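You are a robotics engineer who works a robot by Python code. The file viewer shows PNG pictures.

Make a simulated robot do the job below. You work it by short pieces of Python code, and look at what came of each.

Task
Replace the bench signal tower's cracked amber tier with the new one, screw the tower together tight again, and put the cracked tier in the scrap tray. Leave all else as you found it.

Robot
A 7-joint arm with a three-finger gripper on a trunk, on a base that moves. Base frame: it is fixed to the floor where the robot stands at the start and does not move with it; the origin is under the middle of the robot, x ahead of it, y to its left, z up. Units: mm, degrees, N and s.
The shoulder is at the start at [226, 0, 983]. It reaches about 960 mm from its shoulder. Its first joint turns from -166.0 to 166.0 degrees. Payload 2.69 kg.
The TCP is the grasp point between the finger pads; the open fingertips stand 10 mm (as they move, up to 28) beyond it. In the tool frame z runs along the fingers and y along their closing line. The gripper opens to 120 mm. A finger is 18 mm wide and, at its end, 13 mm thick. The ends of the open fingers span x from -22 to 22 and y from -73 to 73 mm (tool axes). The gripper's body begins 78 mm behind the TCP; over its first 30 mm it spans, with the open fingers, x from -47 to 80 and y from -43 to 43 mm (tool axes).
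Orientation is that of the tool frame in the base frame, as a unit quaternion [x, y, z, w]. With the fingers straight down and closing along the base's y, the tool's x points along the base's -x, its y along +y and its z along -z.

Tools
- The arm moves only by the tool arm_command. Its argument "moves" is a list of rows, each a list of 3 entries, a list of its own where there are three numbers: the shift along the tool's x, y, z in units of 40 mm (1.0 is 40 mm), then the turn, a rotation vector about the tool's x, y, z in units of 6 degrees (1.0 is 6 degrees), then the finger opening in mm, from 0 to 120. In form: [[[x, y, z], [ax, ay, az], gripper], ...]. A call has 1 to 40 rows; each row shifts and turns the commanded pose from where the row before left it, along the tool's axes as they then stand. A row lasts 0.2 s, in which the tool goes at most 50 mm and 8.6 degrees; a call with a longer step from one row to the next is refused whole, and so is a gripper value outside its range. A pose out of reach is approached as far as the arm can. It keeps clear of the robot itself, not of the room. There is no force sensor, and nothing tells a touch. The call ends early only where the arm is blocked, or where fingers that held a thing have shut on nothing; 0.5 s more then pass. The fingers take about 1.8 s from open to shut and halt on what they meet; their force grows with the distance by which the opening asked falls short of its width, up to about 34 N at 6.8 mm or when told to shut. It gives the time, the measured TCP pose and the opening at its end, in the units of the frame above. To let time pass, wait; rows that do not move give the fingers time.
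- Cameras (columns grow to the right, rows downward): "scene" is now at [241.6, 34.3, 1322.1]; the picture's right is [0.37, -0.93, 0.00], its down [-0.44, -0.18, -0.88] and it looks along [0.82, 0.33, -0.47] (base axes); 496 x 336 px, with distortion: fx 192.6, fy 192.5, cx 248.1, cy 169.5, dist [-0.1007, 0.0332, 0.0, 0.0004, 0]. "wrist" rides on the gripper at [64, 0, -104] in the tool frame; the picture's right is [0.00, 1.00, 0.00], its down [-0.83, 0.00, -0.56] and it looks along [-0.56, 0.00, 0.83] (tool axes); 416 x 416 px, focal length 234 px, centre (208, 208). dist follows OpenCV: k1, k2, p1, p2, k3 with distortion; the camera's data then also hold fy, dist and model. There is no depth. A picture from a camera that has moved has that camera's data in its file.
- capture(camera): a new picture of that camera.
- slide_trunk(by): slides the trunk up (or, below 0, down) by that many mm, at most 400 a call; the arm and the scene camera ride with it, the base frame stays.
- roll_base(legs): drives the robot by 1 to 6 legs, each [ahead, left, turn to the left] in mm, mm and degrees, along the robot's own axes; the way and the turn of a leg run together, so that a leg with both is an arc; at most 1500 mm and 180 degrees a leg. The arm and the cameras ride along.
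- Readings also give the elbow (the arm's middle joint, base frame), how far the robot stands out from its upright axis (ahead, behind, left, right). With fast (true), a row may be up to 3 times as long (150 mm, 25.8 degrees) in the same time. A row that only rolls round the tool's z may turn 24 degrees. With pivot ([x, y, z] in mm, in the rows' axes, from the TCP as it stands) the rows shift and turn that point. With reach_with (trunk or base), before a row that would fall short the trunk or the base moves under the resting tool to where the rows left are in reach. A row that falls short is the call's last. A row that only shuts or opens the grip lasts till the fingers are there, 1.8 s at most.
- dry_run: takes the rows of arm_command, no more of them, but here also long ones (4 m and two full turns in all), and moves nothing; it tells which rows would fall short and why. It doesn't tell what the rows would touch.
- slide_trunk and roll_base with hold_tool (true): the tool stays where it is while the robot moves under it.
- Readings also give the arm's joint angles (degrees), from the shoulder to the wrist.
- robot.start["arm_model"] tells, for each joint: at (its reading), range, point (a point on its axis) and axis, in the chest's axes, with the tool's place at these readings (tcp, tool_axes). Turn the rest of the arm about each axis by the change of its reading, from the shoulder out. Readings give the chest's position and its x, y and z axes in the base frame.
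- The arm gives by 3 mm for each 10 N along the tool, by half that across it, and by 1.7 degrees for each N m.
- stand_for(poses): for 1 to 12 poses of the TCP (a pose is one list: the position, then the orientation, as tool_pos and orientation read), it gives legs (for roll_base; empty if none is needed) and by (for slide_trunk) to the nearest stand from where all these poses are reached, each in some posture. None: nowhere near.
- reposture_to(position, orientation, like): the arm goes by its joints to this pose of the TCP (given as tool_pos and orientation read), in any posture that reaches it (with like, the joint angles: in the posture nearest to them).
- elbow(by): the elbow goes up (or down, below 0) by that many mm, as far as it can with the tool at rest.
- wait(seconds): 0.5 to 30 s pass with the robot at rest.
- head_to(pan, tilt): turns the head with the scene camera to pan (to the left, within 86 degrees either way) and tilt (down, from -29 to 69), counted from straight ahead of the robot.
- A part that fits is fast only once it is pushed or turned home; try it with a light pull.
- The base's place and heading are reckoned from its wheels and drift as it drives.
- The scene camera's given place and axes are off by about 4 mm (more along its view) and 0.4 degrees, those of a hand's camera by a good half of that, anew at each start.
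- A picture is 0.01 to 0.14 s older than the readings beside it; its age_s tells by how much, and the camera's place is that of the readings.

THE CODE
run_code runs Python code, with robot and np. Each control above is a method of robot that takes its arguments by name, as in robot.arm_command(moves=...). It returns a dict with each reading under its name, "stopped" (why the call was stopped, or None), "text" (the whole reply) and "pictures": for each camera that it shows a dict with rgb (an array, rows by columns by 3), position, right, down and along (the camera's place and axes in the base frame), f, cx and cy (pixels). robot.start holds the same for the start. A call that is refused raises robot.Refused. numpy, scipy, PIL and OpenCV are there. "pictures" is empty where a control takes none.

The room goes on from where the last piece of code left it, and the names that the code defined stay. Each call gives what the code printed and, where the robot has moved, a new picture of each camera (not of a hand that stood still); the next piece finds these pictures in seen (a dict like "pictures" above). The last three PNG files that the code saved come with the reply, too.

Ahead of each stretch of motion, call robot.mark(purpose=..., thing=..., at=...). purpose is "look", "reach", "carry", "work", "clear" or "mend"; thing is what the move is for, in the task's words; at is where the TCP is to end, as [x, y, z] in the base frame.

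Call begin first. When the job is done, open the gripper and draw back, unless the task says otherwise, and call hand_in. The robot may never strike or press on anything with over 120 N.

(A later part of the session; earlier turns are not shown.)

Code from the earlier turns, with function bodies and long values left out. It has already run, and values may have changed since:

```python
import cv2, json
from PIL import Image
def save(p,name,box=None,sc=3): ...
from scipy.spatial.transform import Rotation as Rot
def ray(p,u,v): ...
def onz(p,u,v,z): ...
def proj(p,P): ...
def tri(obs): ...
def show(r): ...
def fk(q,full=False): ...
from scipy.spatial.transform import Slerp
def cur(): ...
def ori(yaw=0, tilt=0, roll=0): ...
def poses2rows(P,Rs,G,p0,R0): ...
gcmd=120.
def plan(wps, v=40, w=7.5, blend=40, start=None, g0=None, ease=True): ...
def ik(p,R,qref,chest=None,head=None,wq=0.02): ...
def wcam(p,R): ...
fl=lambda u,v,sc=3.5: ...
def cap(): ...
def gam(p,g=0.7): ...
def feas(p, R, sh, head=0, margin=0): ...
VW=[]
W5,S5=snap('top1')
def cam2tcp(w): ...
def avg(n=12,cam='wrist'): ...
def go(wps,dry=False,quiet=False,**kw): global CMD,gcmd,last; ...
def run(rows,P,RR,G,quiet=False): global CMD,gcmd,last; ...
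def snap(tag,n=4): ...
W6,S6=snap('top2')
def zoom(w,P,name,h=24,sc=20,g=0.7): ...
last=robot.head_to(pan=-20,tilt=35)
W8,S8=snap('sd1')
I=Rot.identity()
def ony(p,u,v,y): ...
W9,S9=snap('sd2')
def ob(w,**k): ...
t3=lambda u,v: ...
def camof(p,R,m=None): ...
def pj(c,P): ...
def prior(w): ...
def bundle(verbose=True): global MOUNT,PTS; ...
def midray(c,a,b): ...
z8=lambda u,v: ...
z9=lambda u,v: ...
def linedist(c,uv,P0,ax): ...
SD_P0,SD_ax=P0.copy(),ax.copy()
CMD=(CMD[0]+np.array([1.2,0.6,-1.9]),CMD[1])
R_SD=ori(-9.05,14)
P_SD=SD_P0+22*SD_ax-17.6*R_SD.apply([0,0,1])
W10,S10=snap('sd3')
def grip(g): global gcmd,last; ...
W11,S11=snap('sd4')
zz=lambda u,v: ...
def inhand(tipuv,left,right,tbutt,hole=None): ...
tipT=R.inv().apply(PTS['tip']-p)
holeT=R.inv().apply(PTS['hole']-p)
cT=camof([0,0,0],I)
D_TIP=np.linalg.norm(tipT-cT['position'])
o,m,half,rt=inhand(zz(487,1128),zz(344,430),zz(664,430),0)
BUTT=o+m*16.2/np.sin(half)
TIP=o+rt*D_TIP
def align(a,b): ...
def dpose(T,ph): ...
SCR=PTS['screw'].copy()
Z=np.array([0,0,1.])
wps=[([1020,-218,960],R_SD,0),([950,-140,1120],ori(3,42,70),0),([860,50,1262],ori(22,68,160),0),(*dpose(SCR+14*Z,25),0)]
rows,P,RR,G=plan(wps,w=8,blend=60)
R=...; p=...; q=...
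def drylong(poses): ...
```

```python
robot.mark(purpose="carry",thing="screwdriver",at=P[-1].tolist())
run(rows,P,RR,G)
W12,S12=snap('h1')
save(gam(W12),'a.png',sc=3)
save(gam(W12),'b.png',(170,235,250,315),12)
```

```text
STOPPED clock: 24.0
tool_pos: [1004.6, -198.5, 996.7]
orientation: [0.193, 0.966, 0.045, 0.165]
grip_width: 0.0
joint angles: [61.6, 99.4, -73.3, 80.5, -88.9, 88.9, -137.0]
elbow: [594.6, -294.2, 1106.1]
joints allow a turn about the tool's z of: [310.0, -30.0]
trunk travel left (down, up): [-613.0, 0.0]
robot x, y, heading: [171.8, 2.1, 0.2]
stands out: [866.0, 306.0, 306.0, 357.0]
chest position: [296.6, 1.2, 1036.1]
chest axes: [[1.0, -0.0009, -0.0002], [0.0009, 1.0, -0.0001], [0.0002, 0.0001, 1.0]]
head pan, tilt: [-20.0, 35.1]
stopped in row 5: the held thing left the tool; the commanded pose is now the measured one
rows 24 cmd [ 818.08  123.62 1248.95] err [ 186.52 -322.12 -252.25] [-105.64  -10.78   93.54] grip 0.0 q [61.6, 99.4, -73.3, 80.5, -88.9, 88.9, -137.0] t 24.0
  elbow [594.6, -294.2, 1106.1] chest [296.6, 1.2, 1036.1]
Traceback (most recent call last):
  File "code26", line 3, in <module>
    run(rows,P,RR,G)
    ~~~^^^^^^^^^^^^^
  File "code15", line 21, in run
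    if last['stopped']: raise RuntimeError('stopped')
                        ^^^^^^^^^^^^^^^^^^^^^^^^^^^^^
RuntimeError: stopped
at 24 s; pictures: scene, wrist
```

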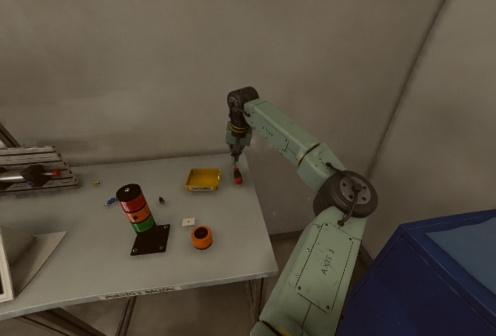

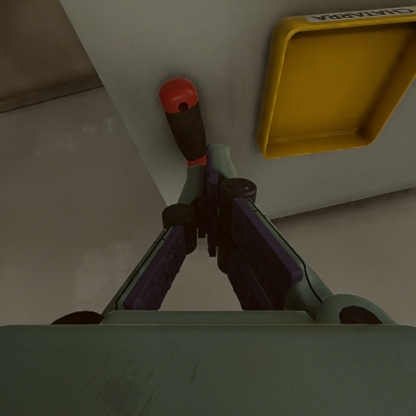

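```python
CMD=cur()
W12,S12=snap('lost')
def onx(p,u,v,x):
    o,r=ray(p,u,v); return o+r*(x-o[0])/r[0]
cT=camof([0,0,0],I)
print(onx(cT,*zz(298,524),8.5),onx(cT,*zz(703,423),21.5),onx(cT,*zz(672,725),-21.5))
save(gam(W11,.45),'a.png',(140,105,280,265),8)
save(gam(W10,.45),'c.png',(140,105,280,265),8)
save(gam(W12,.55),'b.png',(140,60,260,220),8)
```

```text
lost cam-cmd [-0.06  0.05  0.22] [-0.05 -0.01  0.27]
[  8.5  -24.53  27.97] [21.5  23.98 27.55] [-21.5   24.24  28.88]
at 24 s; pictures: a.png, c.png, b.png
```

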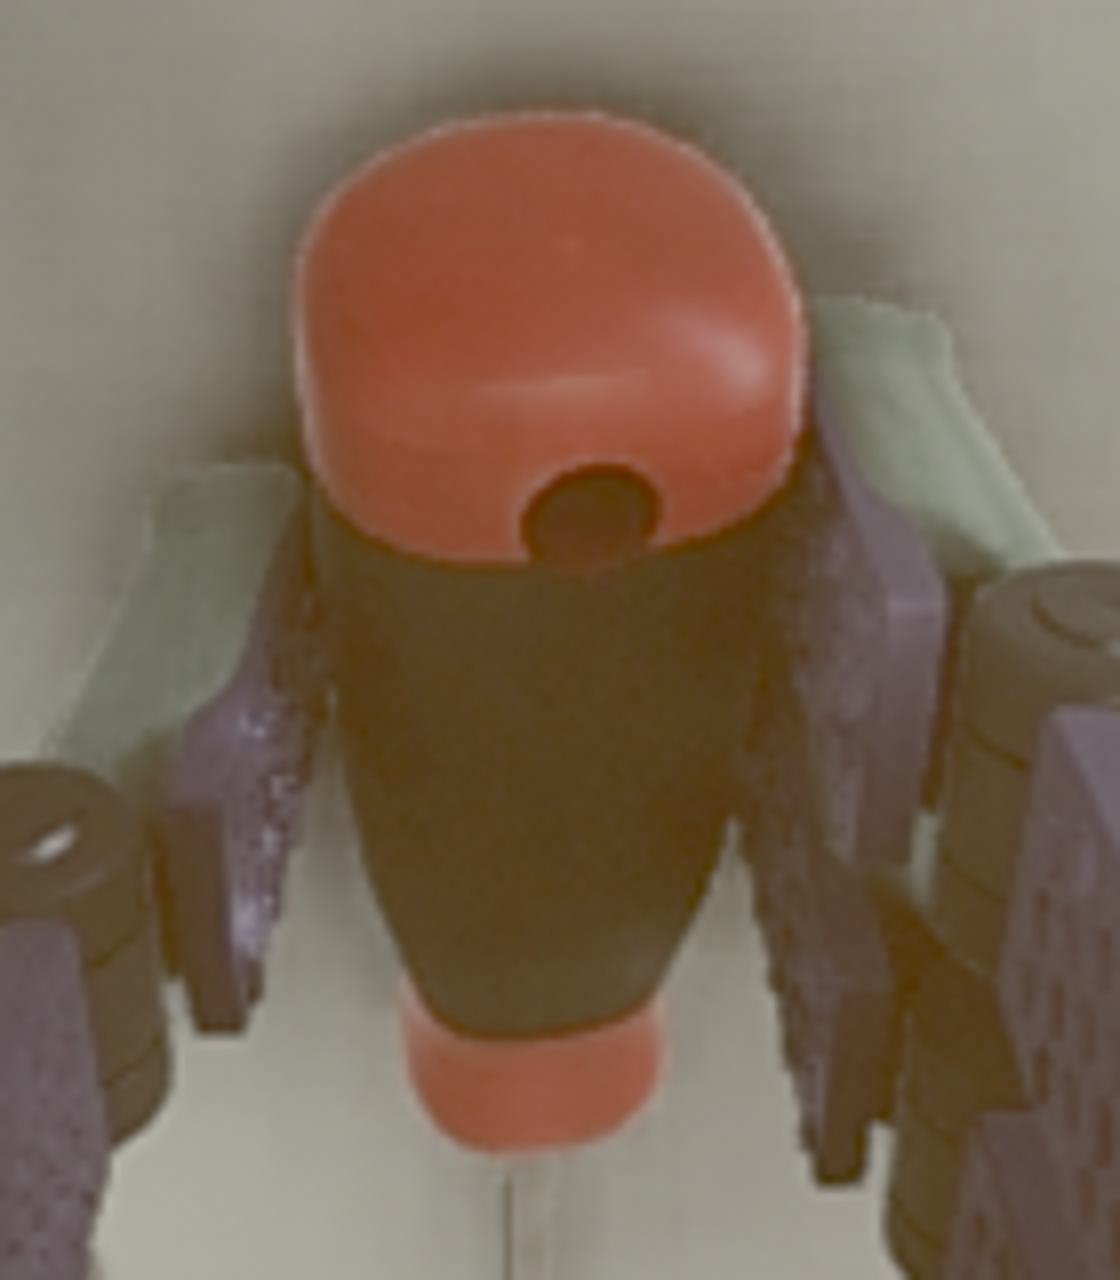

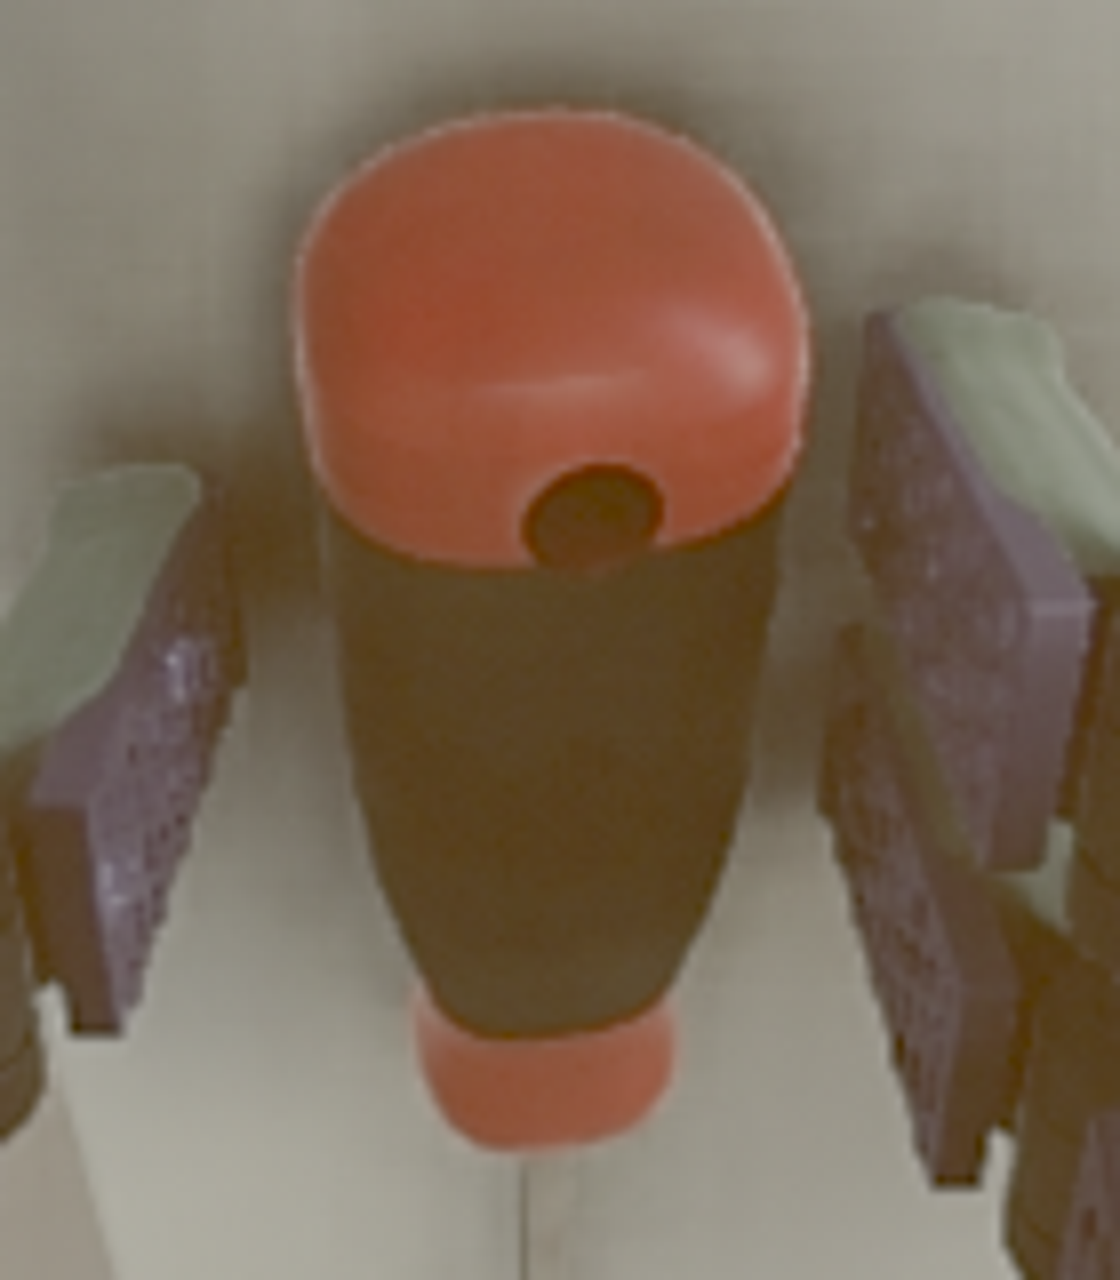

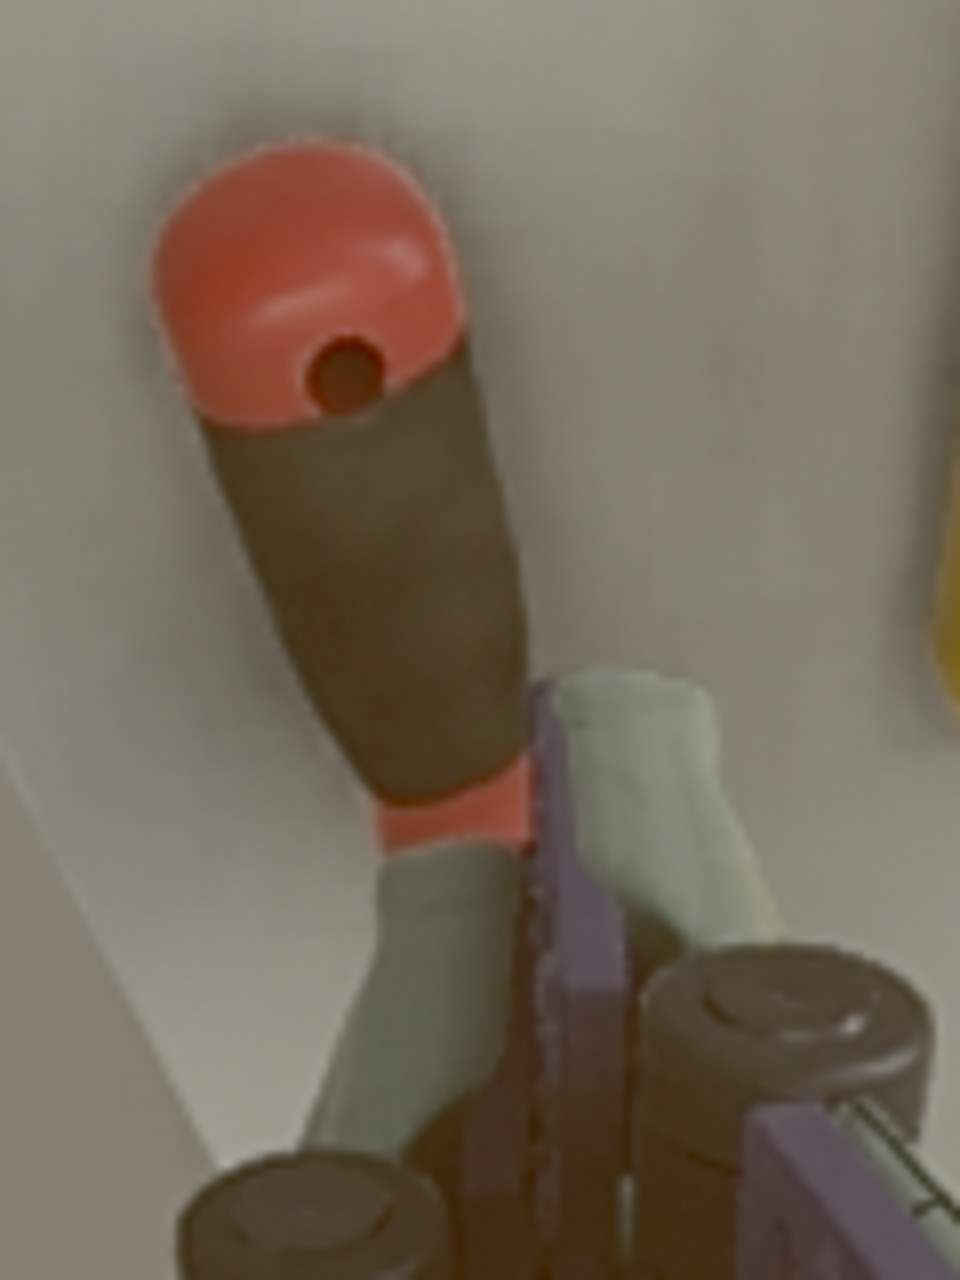

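```python
c12=camof(*prior(W12))
h=onz(c12,140+346/8,60+376/8,889);b=onz(c12,140+308/8,60+280/8,877);cl=onz(c12,140+462/8,60+800/8,872);print(h,b,cl,np.degrees(np.arctan2(*(cl-b)[1::-1])))
b0=onz(W9['c'],*z9(293,40),877);cl0=onz(W9['c'],*z9(289,570),872);print(PTS['hole'],b0,cl0,np.degrees(np.arctan2(*(cl0-b0)[1::-1])))
CH=np.array([296.6,1.0,1037.0]);RCH=Rot.from_euler('z',-0.05,degrees=True)
for w in VW:
    if 'q' in w:
        a,B=fk(w['q']);a=CH+RCH.apply(a);ref=w.get('pose',prior(w));print(w['tag'],a-ref[0],w['tp']-ref[0],cam2tcp(w)[0]-ref[0],np.degrees((RCH*Rot.from_matrix(B)*ref[1].inv()).as_rotvec()))
```

```text
[1007.47 -203.93  889.  ] [1002.39 -204.79  877.  ] [1079.14 -218.75  872.  ] -10.303991001200902
[1013.89 -213.94  889.06] [1008.77 -215.59  877.  ] [1085.85 -227.64  872.  ] -8.889823636712597
top2 [0.07 0.58 1.09] [-0.37 -0.85  0.16] [-0.36  0.53 -0.12] [-0.03 -0.03 -0.13]
sd1 [0.69 0.11 1.27] [-0.33  0.21  0.53] [1.06 0.2  0.16] [ 0.06  0.02 -0.12]
sd2 [1.09 0.85 0.58] [-0.01  0.25  0.31] [ 0.48 -0.47 -1.06] [ 0.03  0.07 -0.01]
sd3 [0.61 0.08 1.27] [-0.51 -0.17  0.15] [0.35 0.41 0.03] [-0.1  -0.12  0.03]
sd4 [-0.35 -0.77  1.68] [-0.89 -0.58  0.84] [ 0.89  0.58 -0.84] [-0.03 -0.09 -0.12]
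lost [-0.12  1.35  1.82] [ 0.03 -0.02 -0.11] [-0.03  0.02  0.11] [-0.   -0.1   0.06]
at 24 s; pictures: none, as the robot has not moved
```

```python
def prior(w):
    a,B=cam2tcp(w)
    if 'q' not in w: return (a+w['tp'])/2,w['tR']
    f,F=fk(w['q']);f=CH+RCH.apply(f)-[.4,.4,1.3]
    return (a+w['tp']+f)/3,Rot.from_quat([w['tR'].as_quat(),(RCH*Rot.from_matrix(F)).as_quat()]).mean()
CMD=prior(W12)
R_SD=ori(-10.3,7.5);P_SD=np.array([1030.5,-209.9,891.5])
robot.mark(purpose="mend",thing="screwdriver",at=P_SD.tolist())
go([([1022,-208,945],ori(-12,9),50),(P_SD-14*R_SD.apply([0,0,1]),R_SD,50)],v=22)
W13,S13=snap('sd5')
p,R=prior(W13);print(p-CMD[0],np.degrees((R*CMD[1].inv()).as_rotvec()))
save(gam(W13),'a.png',(108,60,308,330),5)
```

```text
rows 6 cmd [1028.7  -209.57  905.38] err [0.2  0.97 0.42] [-0.02  0.02  0.07] grip 50.7 q [51.4, 96.3, -82.6, 65.1, -90.5, 92.6, -155.7] t 25.7
  elbow [648.2, -256.3, 1079.9] chest [296.6, 1.2, 1036.2]
sd5 cam-cmd [ 0.38  0.92 -0.17] [-0.09  0.27  0.2 ]
[0.23 0.67 0.38] [-0.03  0.05  0.  ]
at 26 s; pictures: scene, wrist, a.png
```

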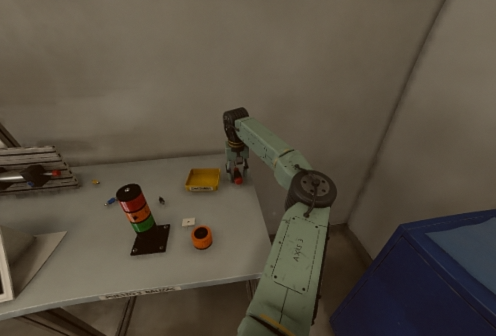

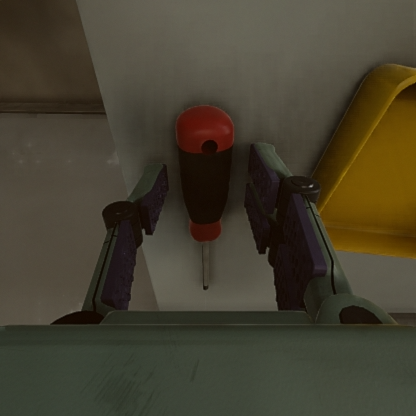

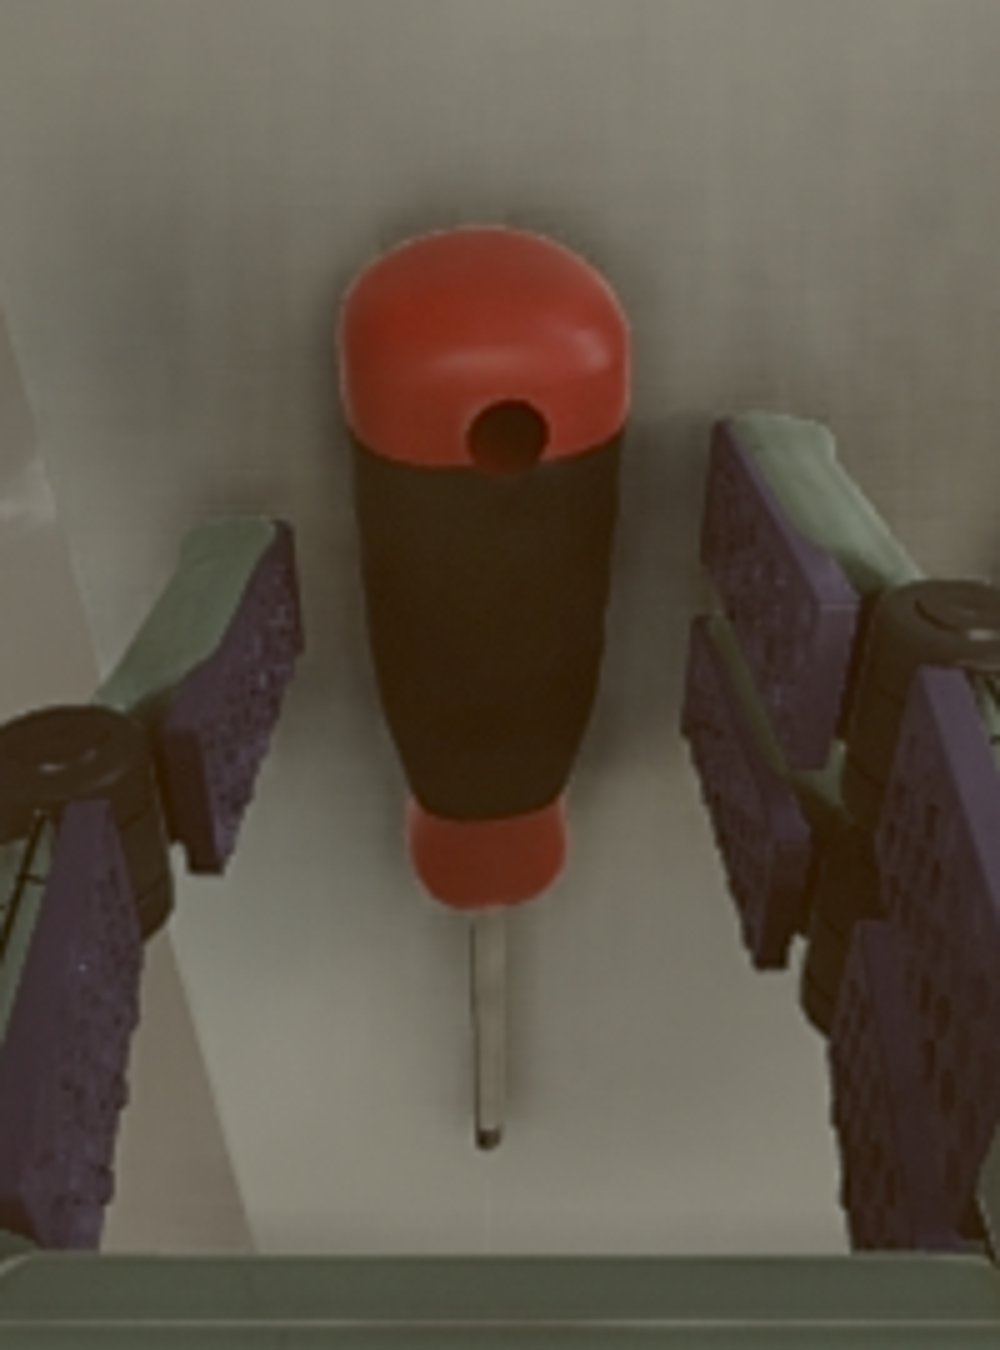

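```python
P_SD=P_SD+R_SD.apply([0,-2,0])
go([(P_SD,R_SD,42)],v=10)
W14,S14=snap('sd6');print(prior(W14)[0]-CMD[0])
grip(0)
W15,S15=snap('sd7');print(prior(W15)[0]-CMD[0])
save(gam(W14,.5),'a.png',(108,60,308,330),5);save(gam(W15,.5),'b.png',(108,60,308,330),5)
```

```text
rows 2 cmd [1030.14 -211.87  891.5 ] err [-0.14  0.27  1.1 ] [-0.02  0.02  0.07] grip 42.3 q [51.5, 95.3, -83.3, 65.2, -91.1, 91.5, -155.8] t 26.4
  elbow [645.4, -258.7, 1072.0] chest [296.6, 1.1, 1036.2]
sd6 cam-cmd [ 0.15  0.56 -0.36] [-0.14  0.26  0.15]
[0.04 0.49 0.66]
grip 33.1 None err [-0.24  0.47  1.1 ] [-0.03 -0.1   0.07] 27.4
sd7 cam-cmd [ 0.1   0.74 -0.42] [-0.16  0.23  0.16]
[-0.01  0.62  0.64]
at 27 s; pictures: scene, wrist, a.png, b.png
```

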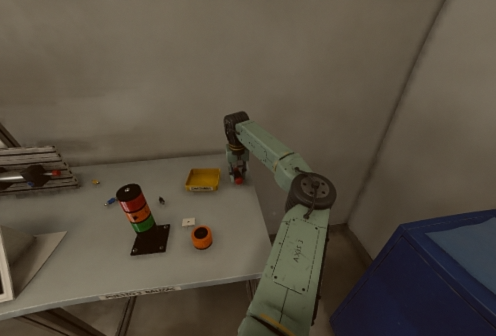

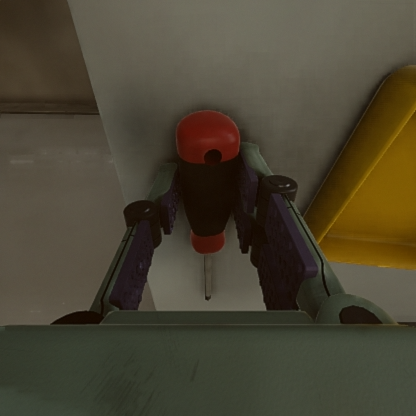

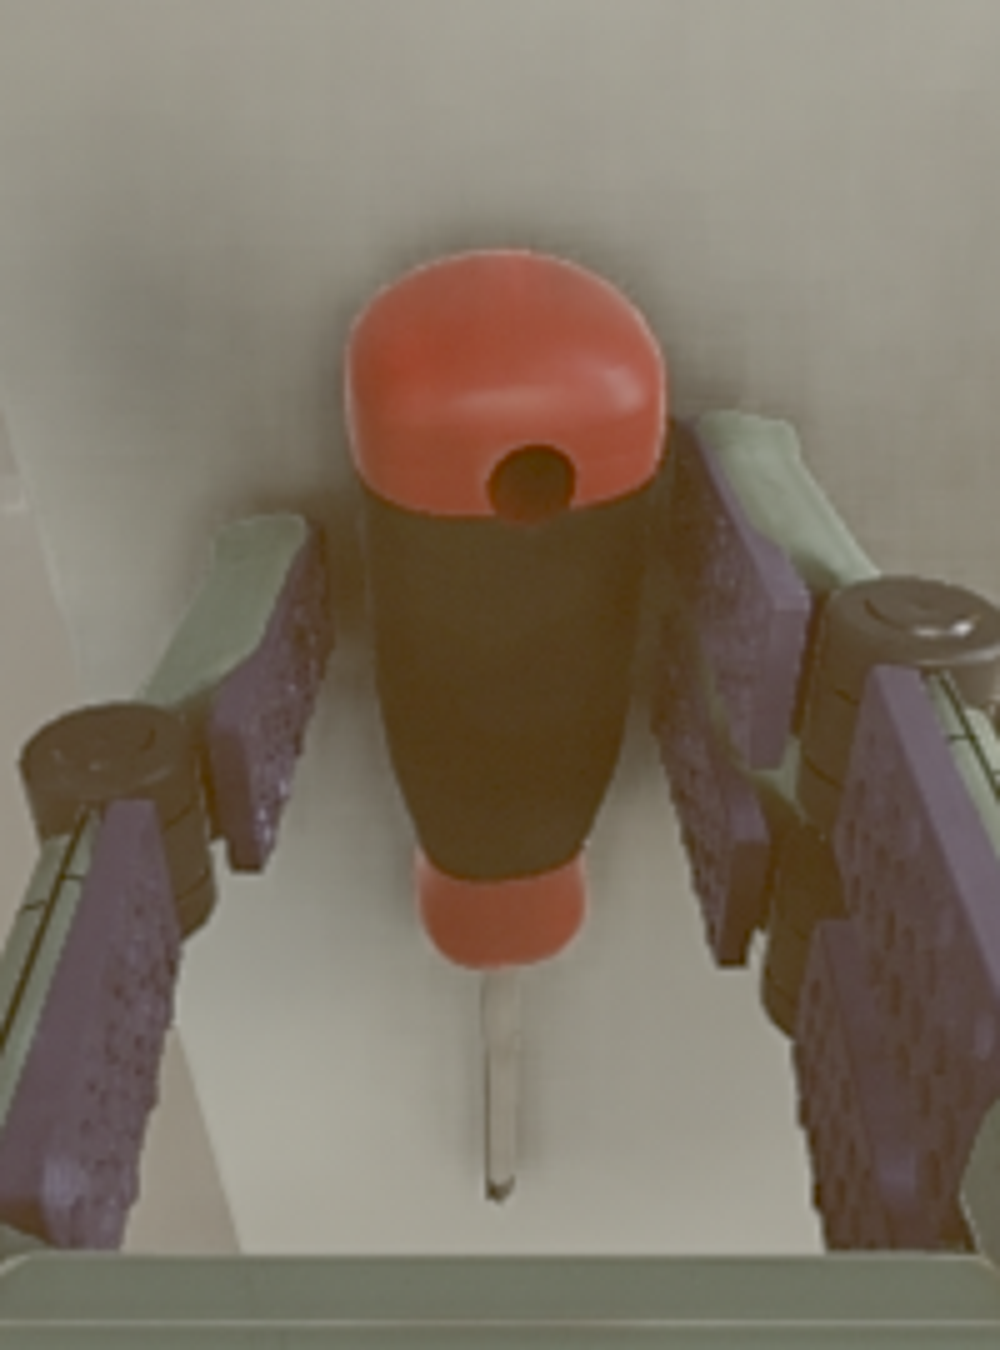

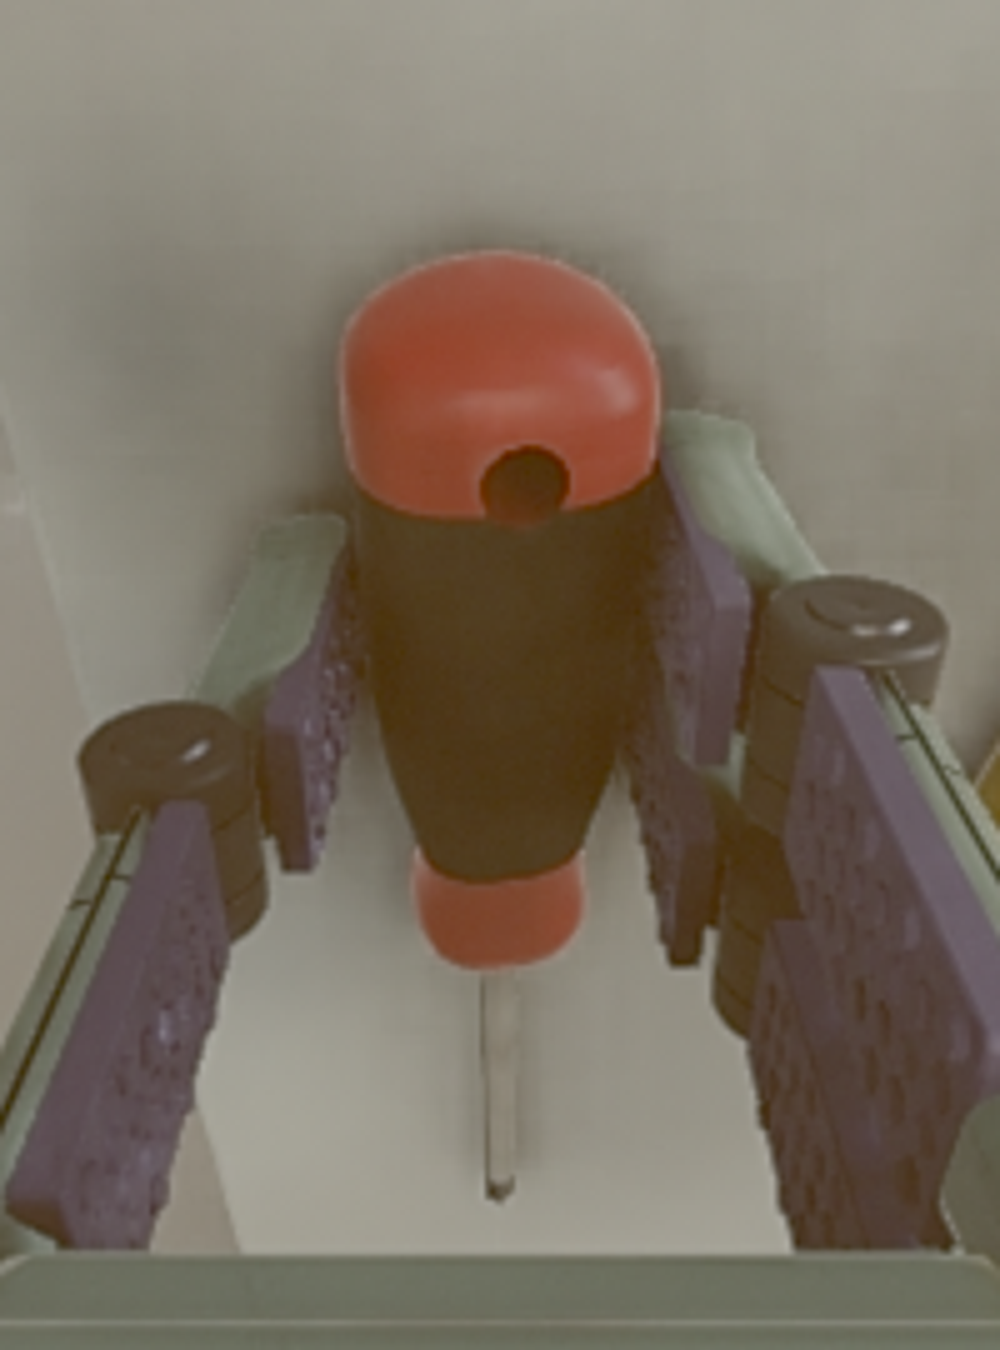

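```python
def onpl(c,uv,P,n):
    o,r=ray(c,*uv);return o+r*((P-o)@n)/(r@n)
def boundary(w,u0,u1,v0,v1):
    im=w['rgb'].astype(float);red=im[...,0]-im[...,1];out=[]
    for u in range(u0,u1):
        col=red[v0:v1,u];th=(np.percentile(col,90)+8)/2
        if col.max()<25: continue
        i=np.where(col>th)[0][-1]
        if i+1<len(col): out.append((u+.5,v0+i+.5+(col[i]-th)/(col[i]-col[i+1])))
    return out
ey=np.cross([0,0,1],SD_ax);ey/=np.linalg.norm(ey)
img=np.full((900,1000,3),255,np.uint8)
for w,bx,col in [(W8,(122,157,90,130),(255,0,0)),(W9,(183,235,80,125),(0,150,0)),(W10,(180,238,150,190),(0,0,255))]:
    for uv in boundary(w,*bx):
        P=onpl(w['c'],uv,PTS['hole']+3.5*SD_ax,SD_ax);y=(P-SD_P0)@ey
        cv2.circle(img,(int(500+y*20),int(850-(P[2]-855)*20)),3,col,-1)
# silhouette lines in that plane
for w,uvs,col in [(W8,[z8(137,392),z8(416,245)],(255,0,0)),(W9,[z9(136,135),z9(450,135)],(0,150,0)),(W10,[zz(360,530),zz(652,525)],(0,0,255)),(W6,[t3(918,848),t3(922,911)],(200,120,0))]:
    for uv in uvs:
        o,r_=ray(w['c'],*uv);P=onpl(w['c'],uv,PTS['hole']+3.5*SD_ax,SD_ax);d=r_-SD_ax*(r_@SD_ax)
        a,b=P-200*d,P+200*d
        cv2.line(img,(int(500+(a-SD_P0)@ey*20),int(850-(a[2]-855)*20)),(int(500+(b-SD_P0)@ey*20),int(850-(b[2]-855)*20)),col,1)
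cv2.circle(img,(500,int(850-(874.5-855)*20)),320,(0,0,0),1);cv2.line(img,(0,762),(1000,762),(0,0,0),2)
Image.fromarray(img).save('a.png')
save(gam(W6,.6),'b.png',(285,270,355,315),14);save(gam(W5,.6),'c.png',(155,275,210,318),16)
```

```text
at 27 s; pictures: a.png, b.png, c.png
```

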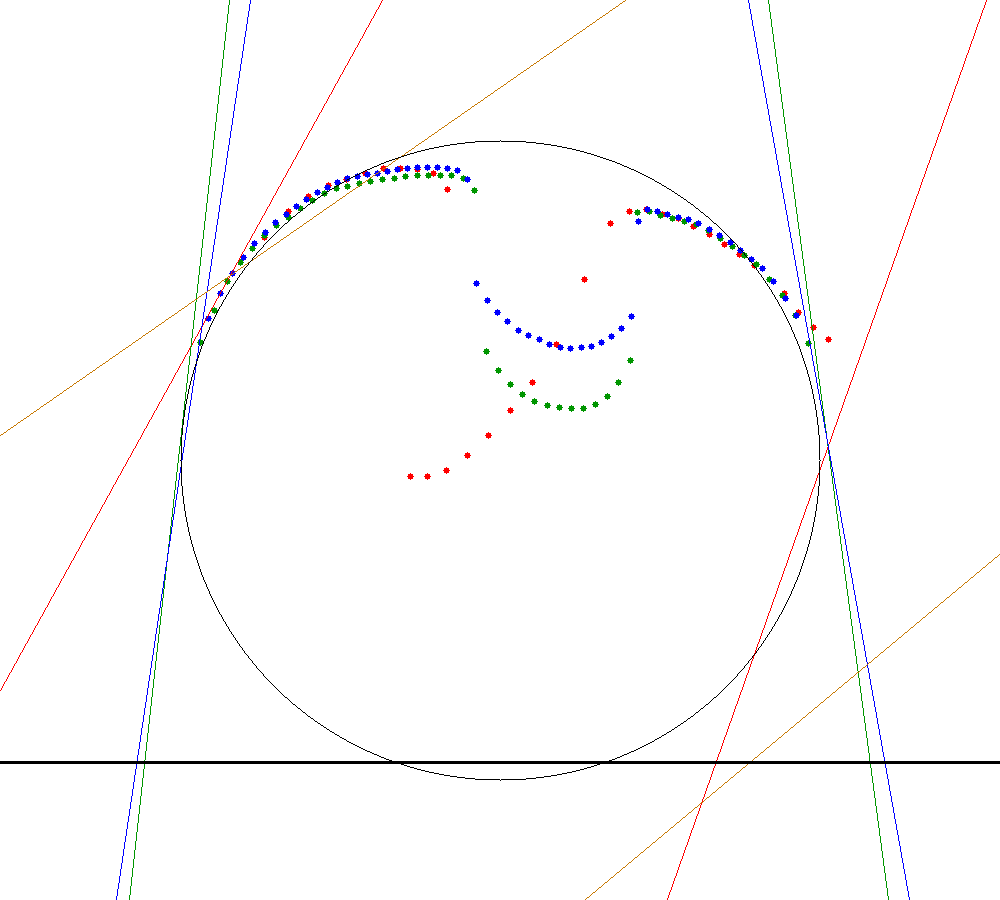

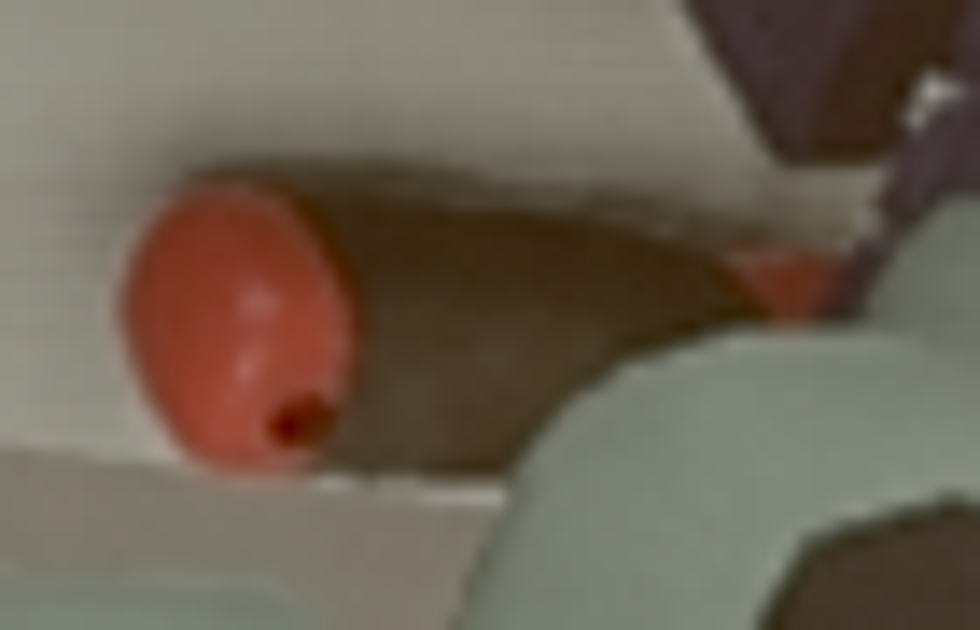

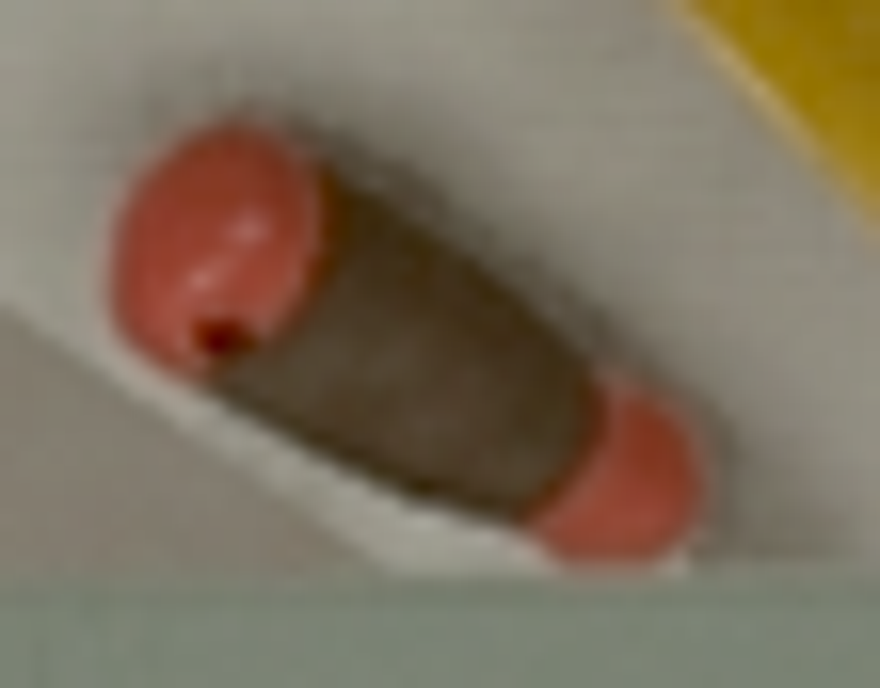

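```python
robot.mark(purpose="carry",thing="screwdriver",at=[818,124,1249])
go([(P_SD+12*Z,R_SD,0)],v=4)
W16,S16=snap('sd8');print(prior(W16)[0]-CMD[0])
save(gam(W16,.5),'a.png',(108,60,308,330),5)
```

```text
rows 4 cmd [1030.14 -211.87  903.5 ] err [-0.24  2.07  2.1 ] [-0.02  0.02  0.07] grip 33.1 q [51.2, 96.2, -82.8, 64.6, -90.5, 92.5, -156.1] t 28.5
  elbow [647.7, -259.4, 1079.9] chest [296.5, 1.2, 1036.2]
sd8 cam-cmd [-1.21  1.16  0.46] [-0.12  0.31  0.27]
[-0.61  1.52  1.08]
at 29 s; pictures: scene, wrist, a.png
```

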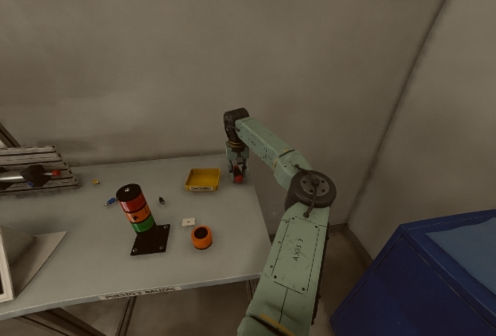

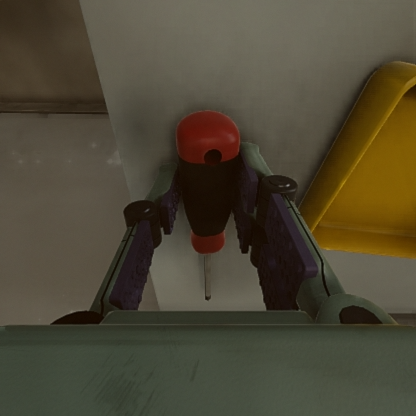

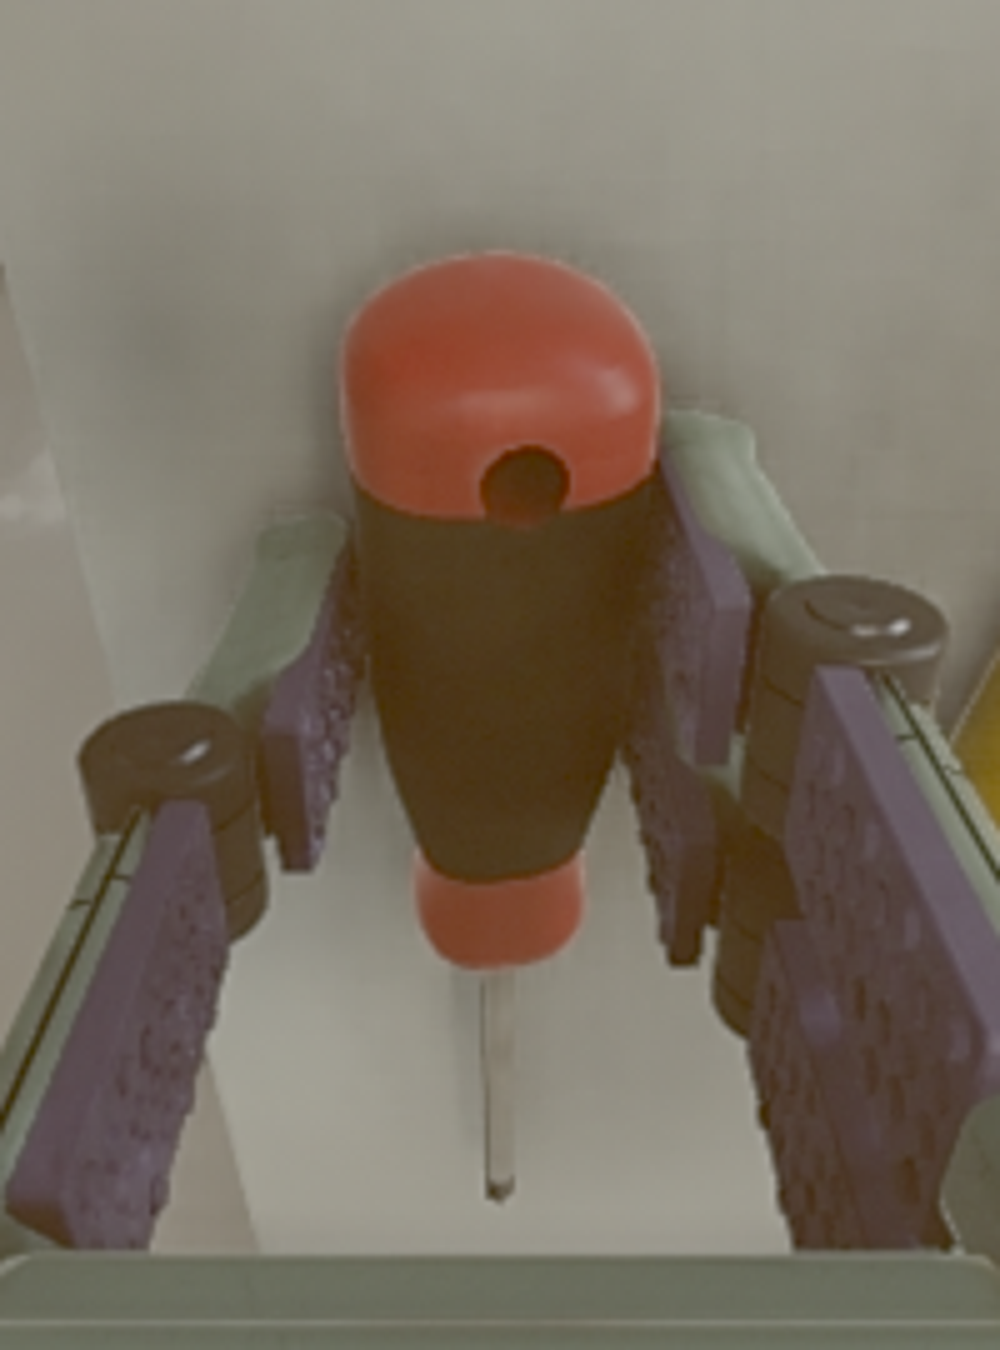

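```python
LEN=np.linalg.norm(TIP-BUTT);print(LEN)
def update_driver(tipuv,left,right):
    global TIP,BUTT
    o,m,half,rt=inhand(tipuv,left,right,0);BUTT=o+m*16.2/np.sin(half)
    b=rt@(BUTT-o);TIP=o+rt*(b+np.sqrt(b*b-np.sum((BUTT-o)**2)+LEN**2));a=(TIP-BUTT)/LEN
    print('BUTT',BUTT,'TIP',TIP,'alpha',np.degrees(np.arccos(a[2])))
update_driver(zz(499,1203),zz(341,383),zz(661,383))
import inspect
def plan(wps,v=40,w=7.5,blend=40,start=None,g0=None,ramp=1):
    p0,R0=start or CMD; g=gcmd if g0 is None else g0
    Ps=[p0];Rs=[R0];Gs=[g];T=[0]
    for wp in wps:
        p=np.array(wp[0],float);R=wp[1] if wp[1] is not None else Rs[-1];gg=wp[2] if len(wp)>2 and wp[2] is not None else Gs[-1]
        vv=wp[3] if len(wp)>3 else v
        T.append(T[-1]+max(np.linalg.norm(p-Ps[-1])/vv,np.degrees((Rs[-1].inv()*R).magnitude())/w,1e-3))
        Ps.append(p);Rs.append(R);Gs.append(gg)
    T=np.array(T);Ps=np.array(Ps);sl=Slerp(T,Rot.from_quat([R.as_quat() for R in Rs]))
    lin=lambda t:np.array([np.interp(t,T,Ps[:,k]) for k in range(3)])
    def pos(t):
        for i in range(1,len(T)-1):
            la=np.linalg.norm(Ps[i]-Ps[i-1])+1e-9;lb=np.linalg.norm(Ps[i+1]-Ps[i])+1e-9
            a=min(blend/la,.5)*(T[i]-T[i-1]);b=min(blend/lb,.5)*(T[i+1]-T[i])
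            if T[i]-a<t<T[i]+b:
                u=.5*(t-T[i]+a)/a if t<T[i] else .5+.5*(t-T[i])/b
                return (1-u)**2*lin(T[i]-a)+2*u*(1-u)*Ps[i]+u*u*lin(T[i]+b)
        return lin(t)
    n=1
    while True:
        k=np.arange(n);wt=np.minimum(1,np.minimum(k+1,n-k)/(ramp+1))
        if wt.sum()>=T[-1]-1e-6 or (n==1 and T[-1]<=1): break
        n+=1
    ts=np.minimum(np.cumsum(wt)/wt.sum()*T[-1],T[-1])
    P=[pos(t) for t in ts];RR=[sl(t) for t in ts];G=[np.interp(t,T,Gs) for t in ts]
    return poses2rows(P,RR,G,p0,R0),P,RR,G
def dpose(T,ph):
    a=(TIP-BUTT)/LEN;R=ori(ph,np.degrees(np.arccos(a[2])),180);R=align(R.apply(a),[0,0,-1])*R
    return np.array(T,float)-R.apply(TIP),R
wps=[([1005,-175,965],R_SD,0),([940,-90,1110],ori(5,44,70),0),([860,55,1262],ori(22,74,160),0),(*dpose(SCR+14*Z,25),0)]
rows,P,RR,G=plan(wps,v=32,w=8,blend=60,ramp=2)
print(len(rows),np.array([(p+R.apply(TIP)).round() for p,R in zip(P,RR)])[::2],robot.dry_run(moves=rows)['text'])
drylong(wps+[dpose(SCR-4*Z,ph) for ph in range(25,136,10)])
run(rows,P,RR,G)
W17,S17=snap('h1')
save(gam(W17),'a.png',sc=3)
save(gam(W17),'b.png',(170,255,250,325),12)
```

```text
194.73552493725455
BUTT [30.51  0.31 13.03] TIP [-160.68    0.9    50.03] alpha 79.04743973743328
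26 [[1190. -235.  883.]
 [1171. -208.  929.]
 [1150. -212.  980.]
 [1122. -223. 1027.]
 [1085. -231. 1068.]
 [1042. -232. 1102.]
 [1007. -219. 1106.]
 [ 977. -189. 1098.]
 [ 949. -148. 1092.]
 [ 923.  -98. 1089.]
 [ 901.  -39. 1091.]
 [ 875.   33. 1092.]
 [ 841.  115. 1079.]] every row is in reach
every row is in reach
rows 26 cmd [ 817.38  123.35 1243.67] err [-0.18  0.65  2.23] [-0.03  0.23  0.18] grip 33.1 q [63.0, 101.6, -40.5, 136.4, -111.6, 69.8, 62.1] t 34.1
  elbow [573.1, -301.1, 1137.4] chest [296.5, 1.2, 1036.4]
h1 cam-cmd [0.24 1.18 1.98] [-0.26 -0.02  0.33]
at 34 s; pictures: scene, wrist, a.png, b.png
```

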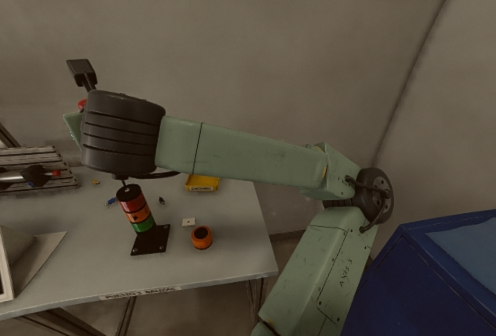

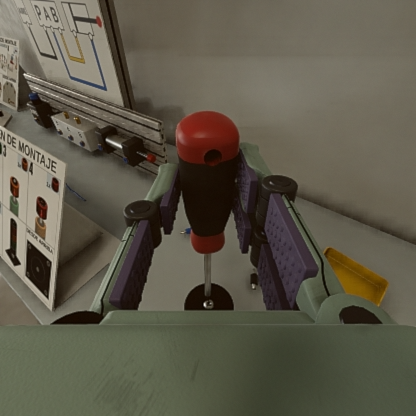

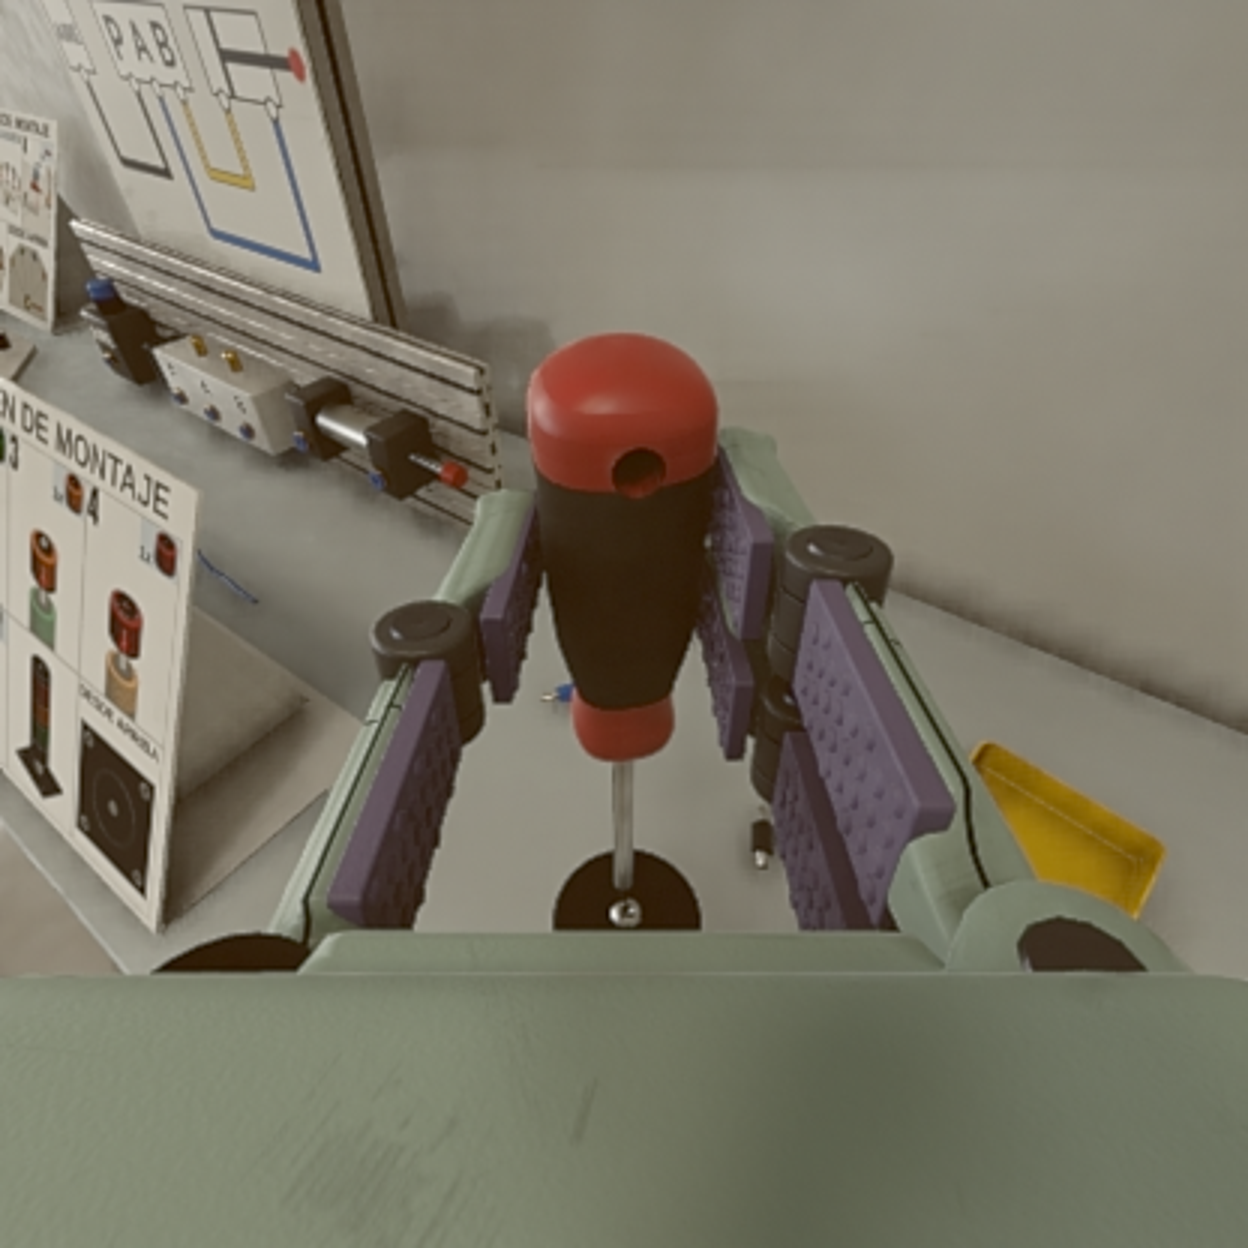

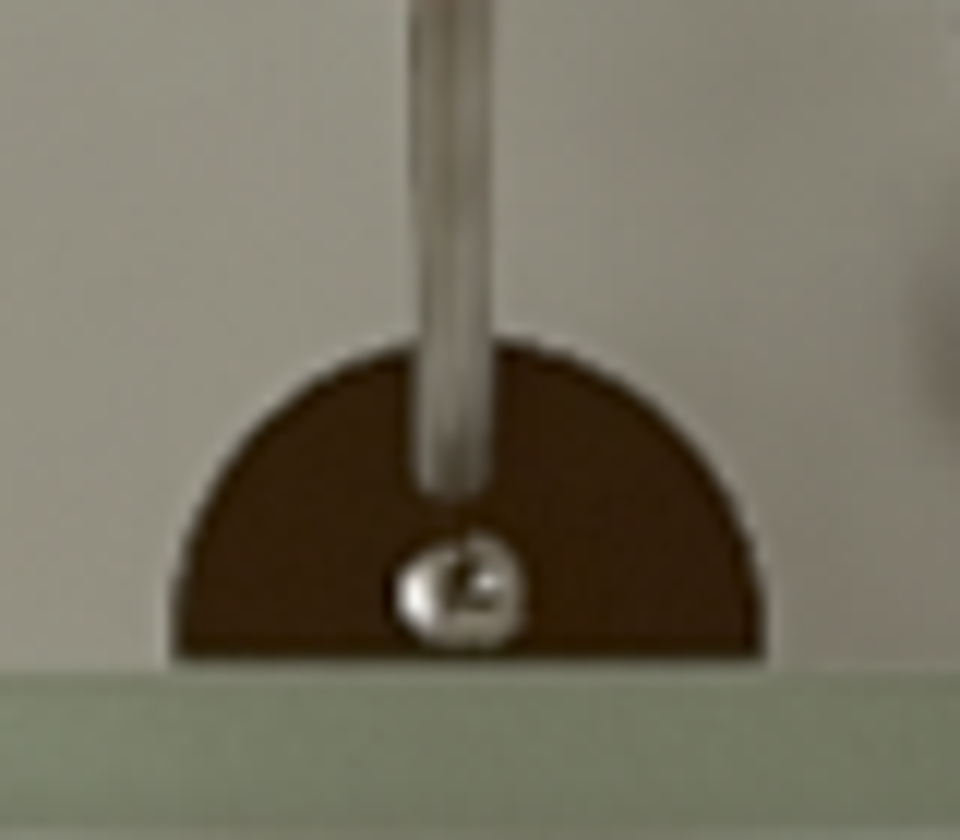

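```python
def offs(w,uv,zs=None):
    p,R=prior(w);c=camof(p,R);S_=onz(c,*uv,SCR[2] if zs is None else zs);T_=p+R.apply(TIP);Tc=w['cmd'][0]+w['cmd'][1].apply(TIP)
    print('screw seen',S_,'tip',T_,'tip-screw',T_-S_,'tip cmd',Tc,'=> cmd for centre',Tc-(T_-S_));return Tc-(T_-S_)
TC=offs(W17,(170+467/12,255+586/12))
zoom(S17,SCR,'a.png',20,24);print(proj(S17,[SCR,SCR+16*Z]))
d=np.abs(W17['rgb']-W16['rgb'])
save(np.concatenate([gam(W16,.5)[100:305,165:250],gam(W17,.5)[100:305,165:250]],1),'b.png',sc=6)
```

```text
screw seen [ 836.99  132.06 1062.41] tip [ 833.67  131.91 1078.27] tip-screw [-3.32 -0.15 15.86] tip cmd [ 834.39  130.85 1076.41] => cmd for centre [ 837.71  131.   1060.55]
a.png box (107, 169, 147, 209) sc 24 uv 127.29198762919289 189.5732608559079
[[127.29 189.57]
 [124.92 184.53]]
at 34 s; pictures: a.png, b.png
```

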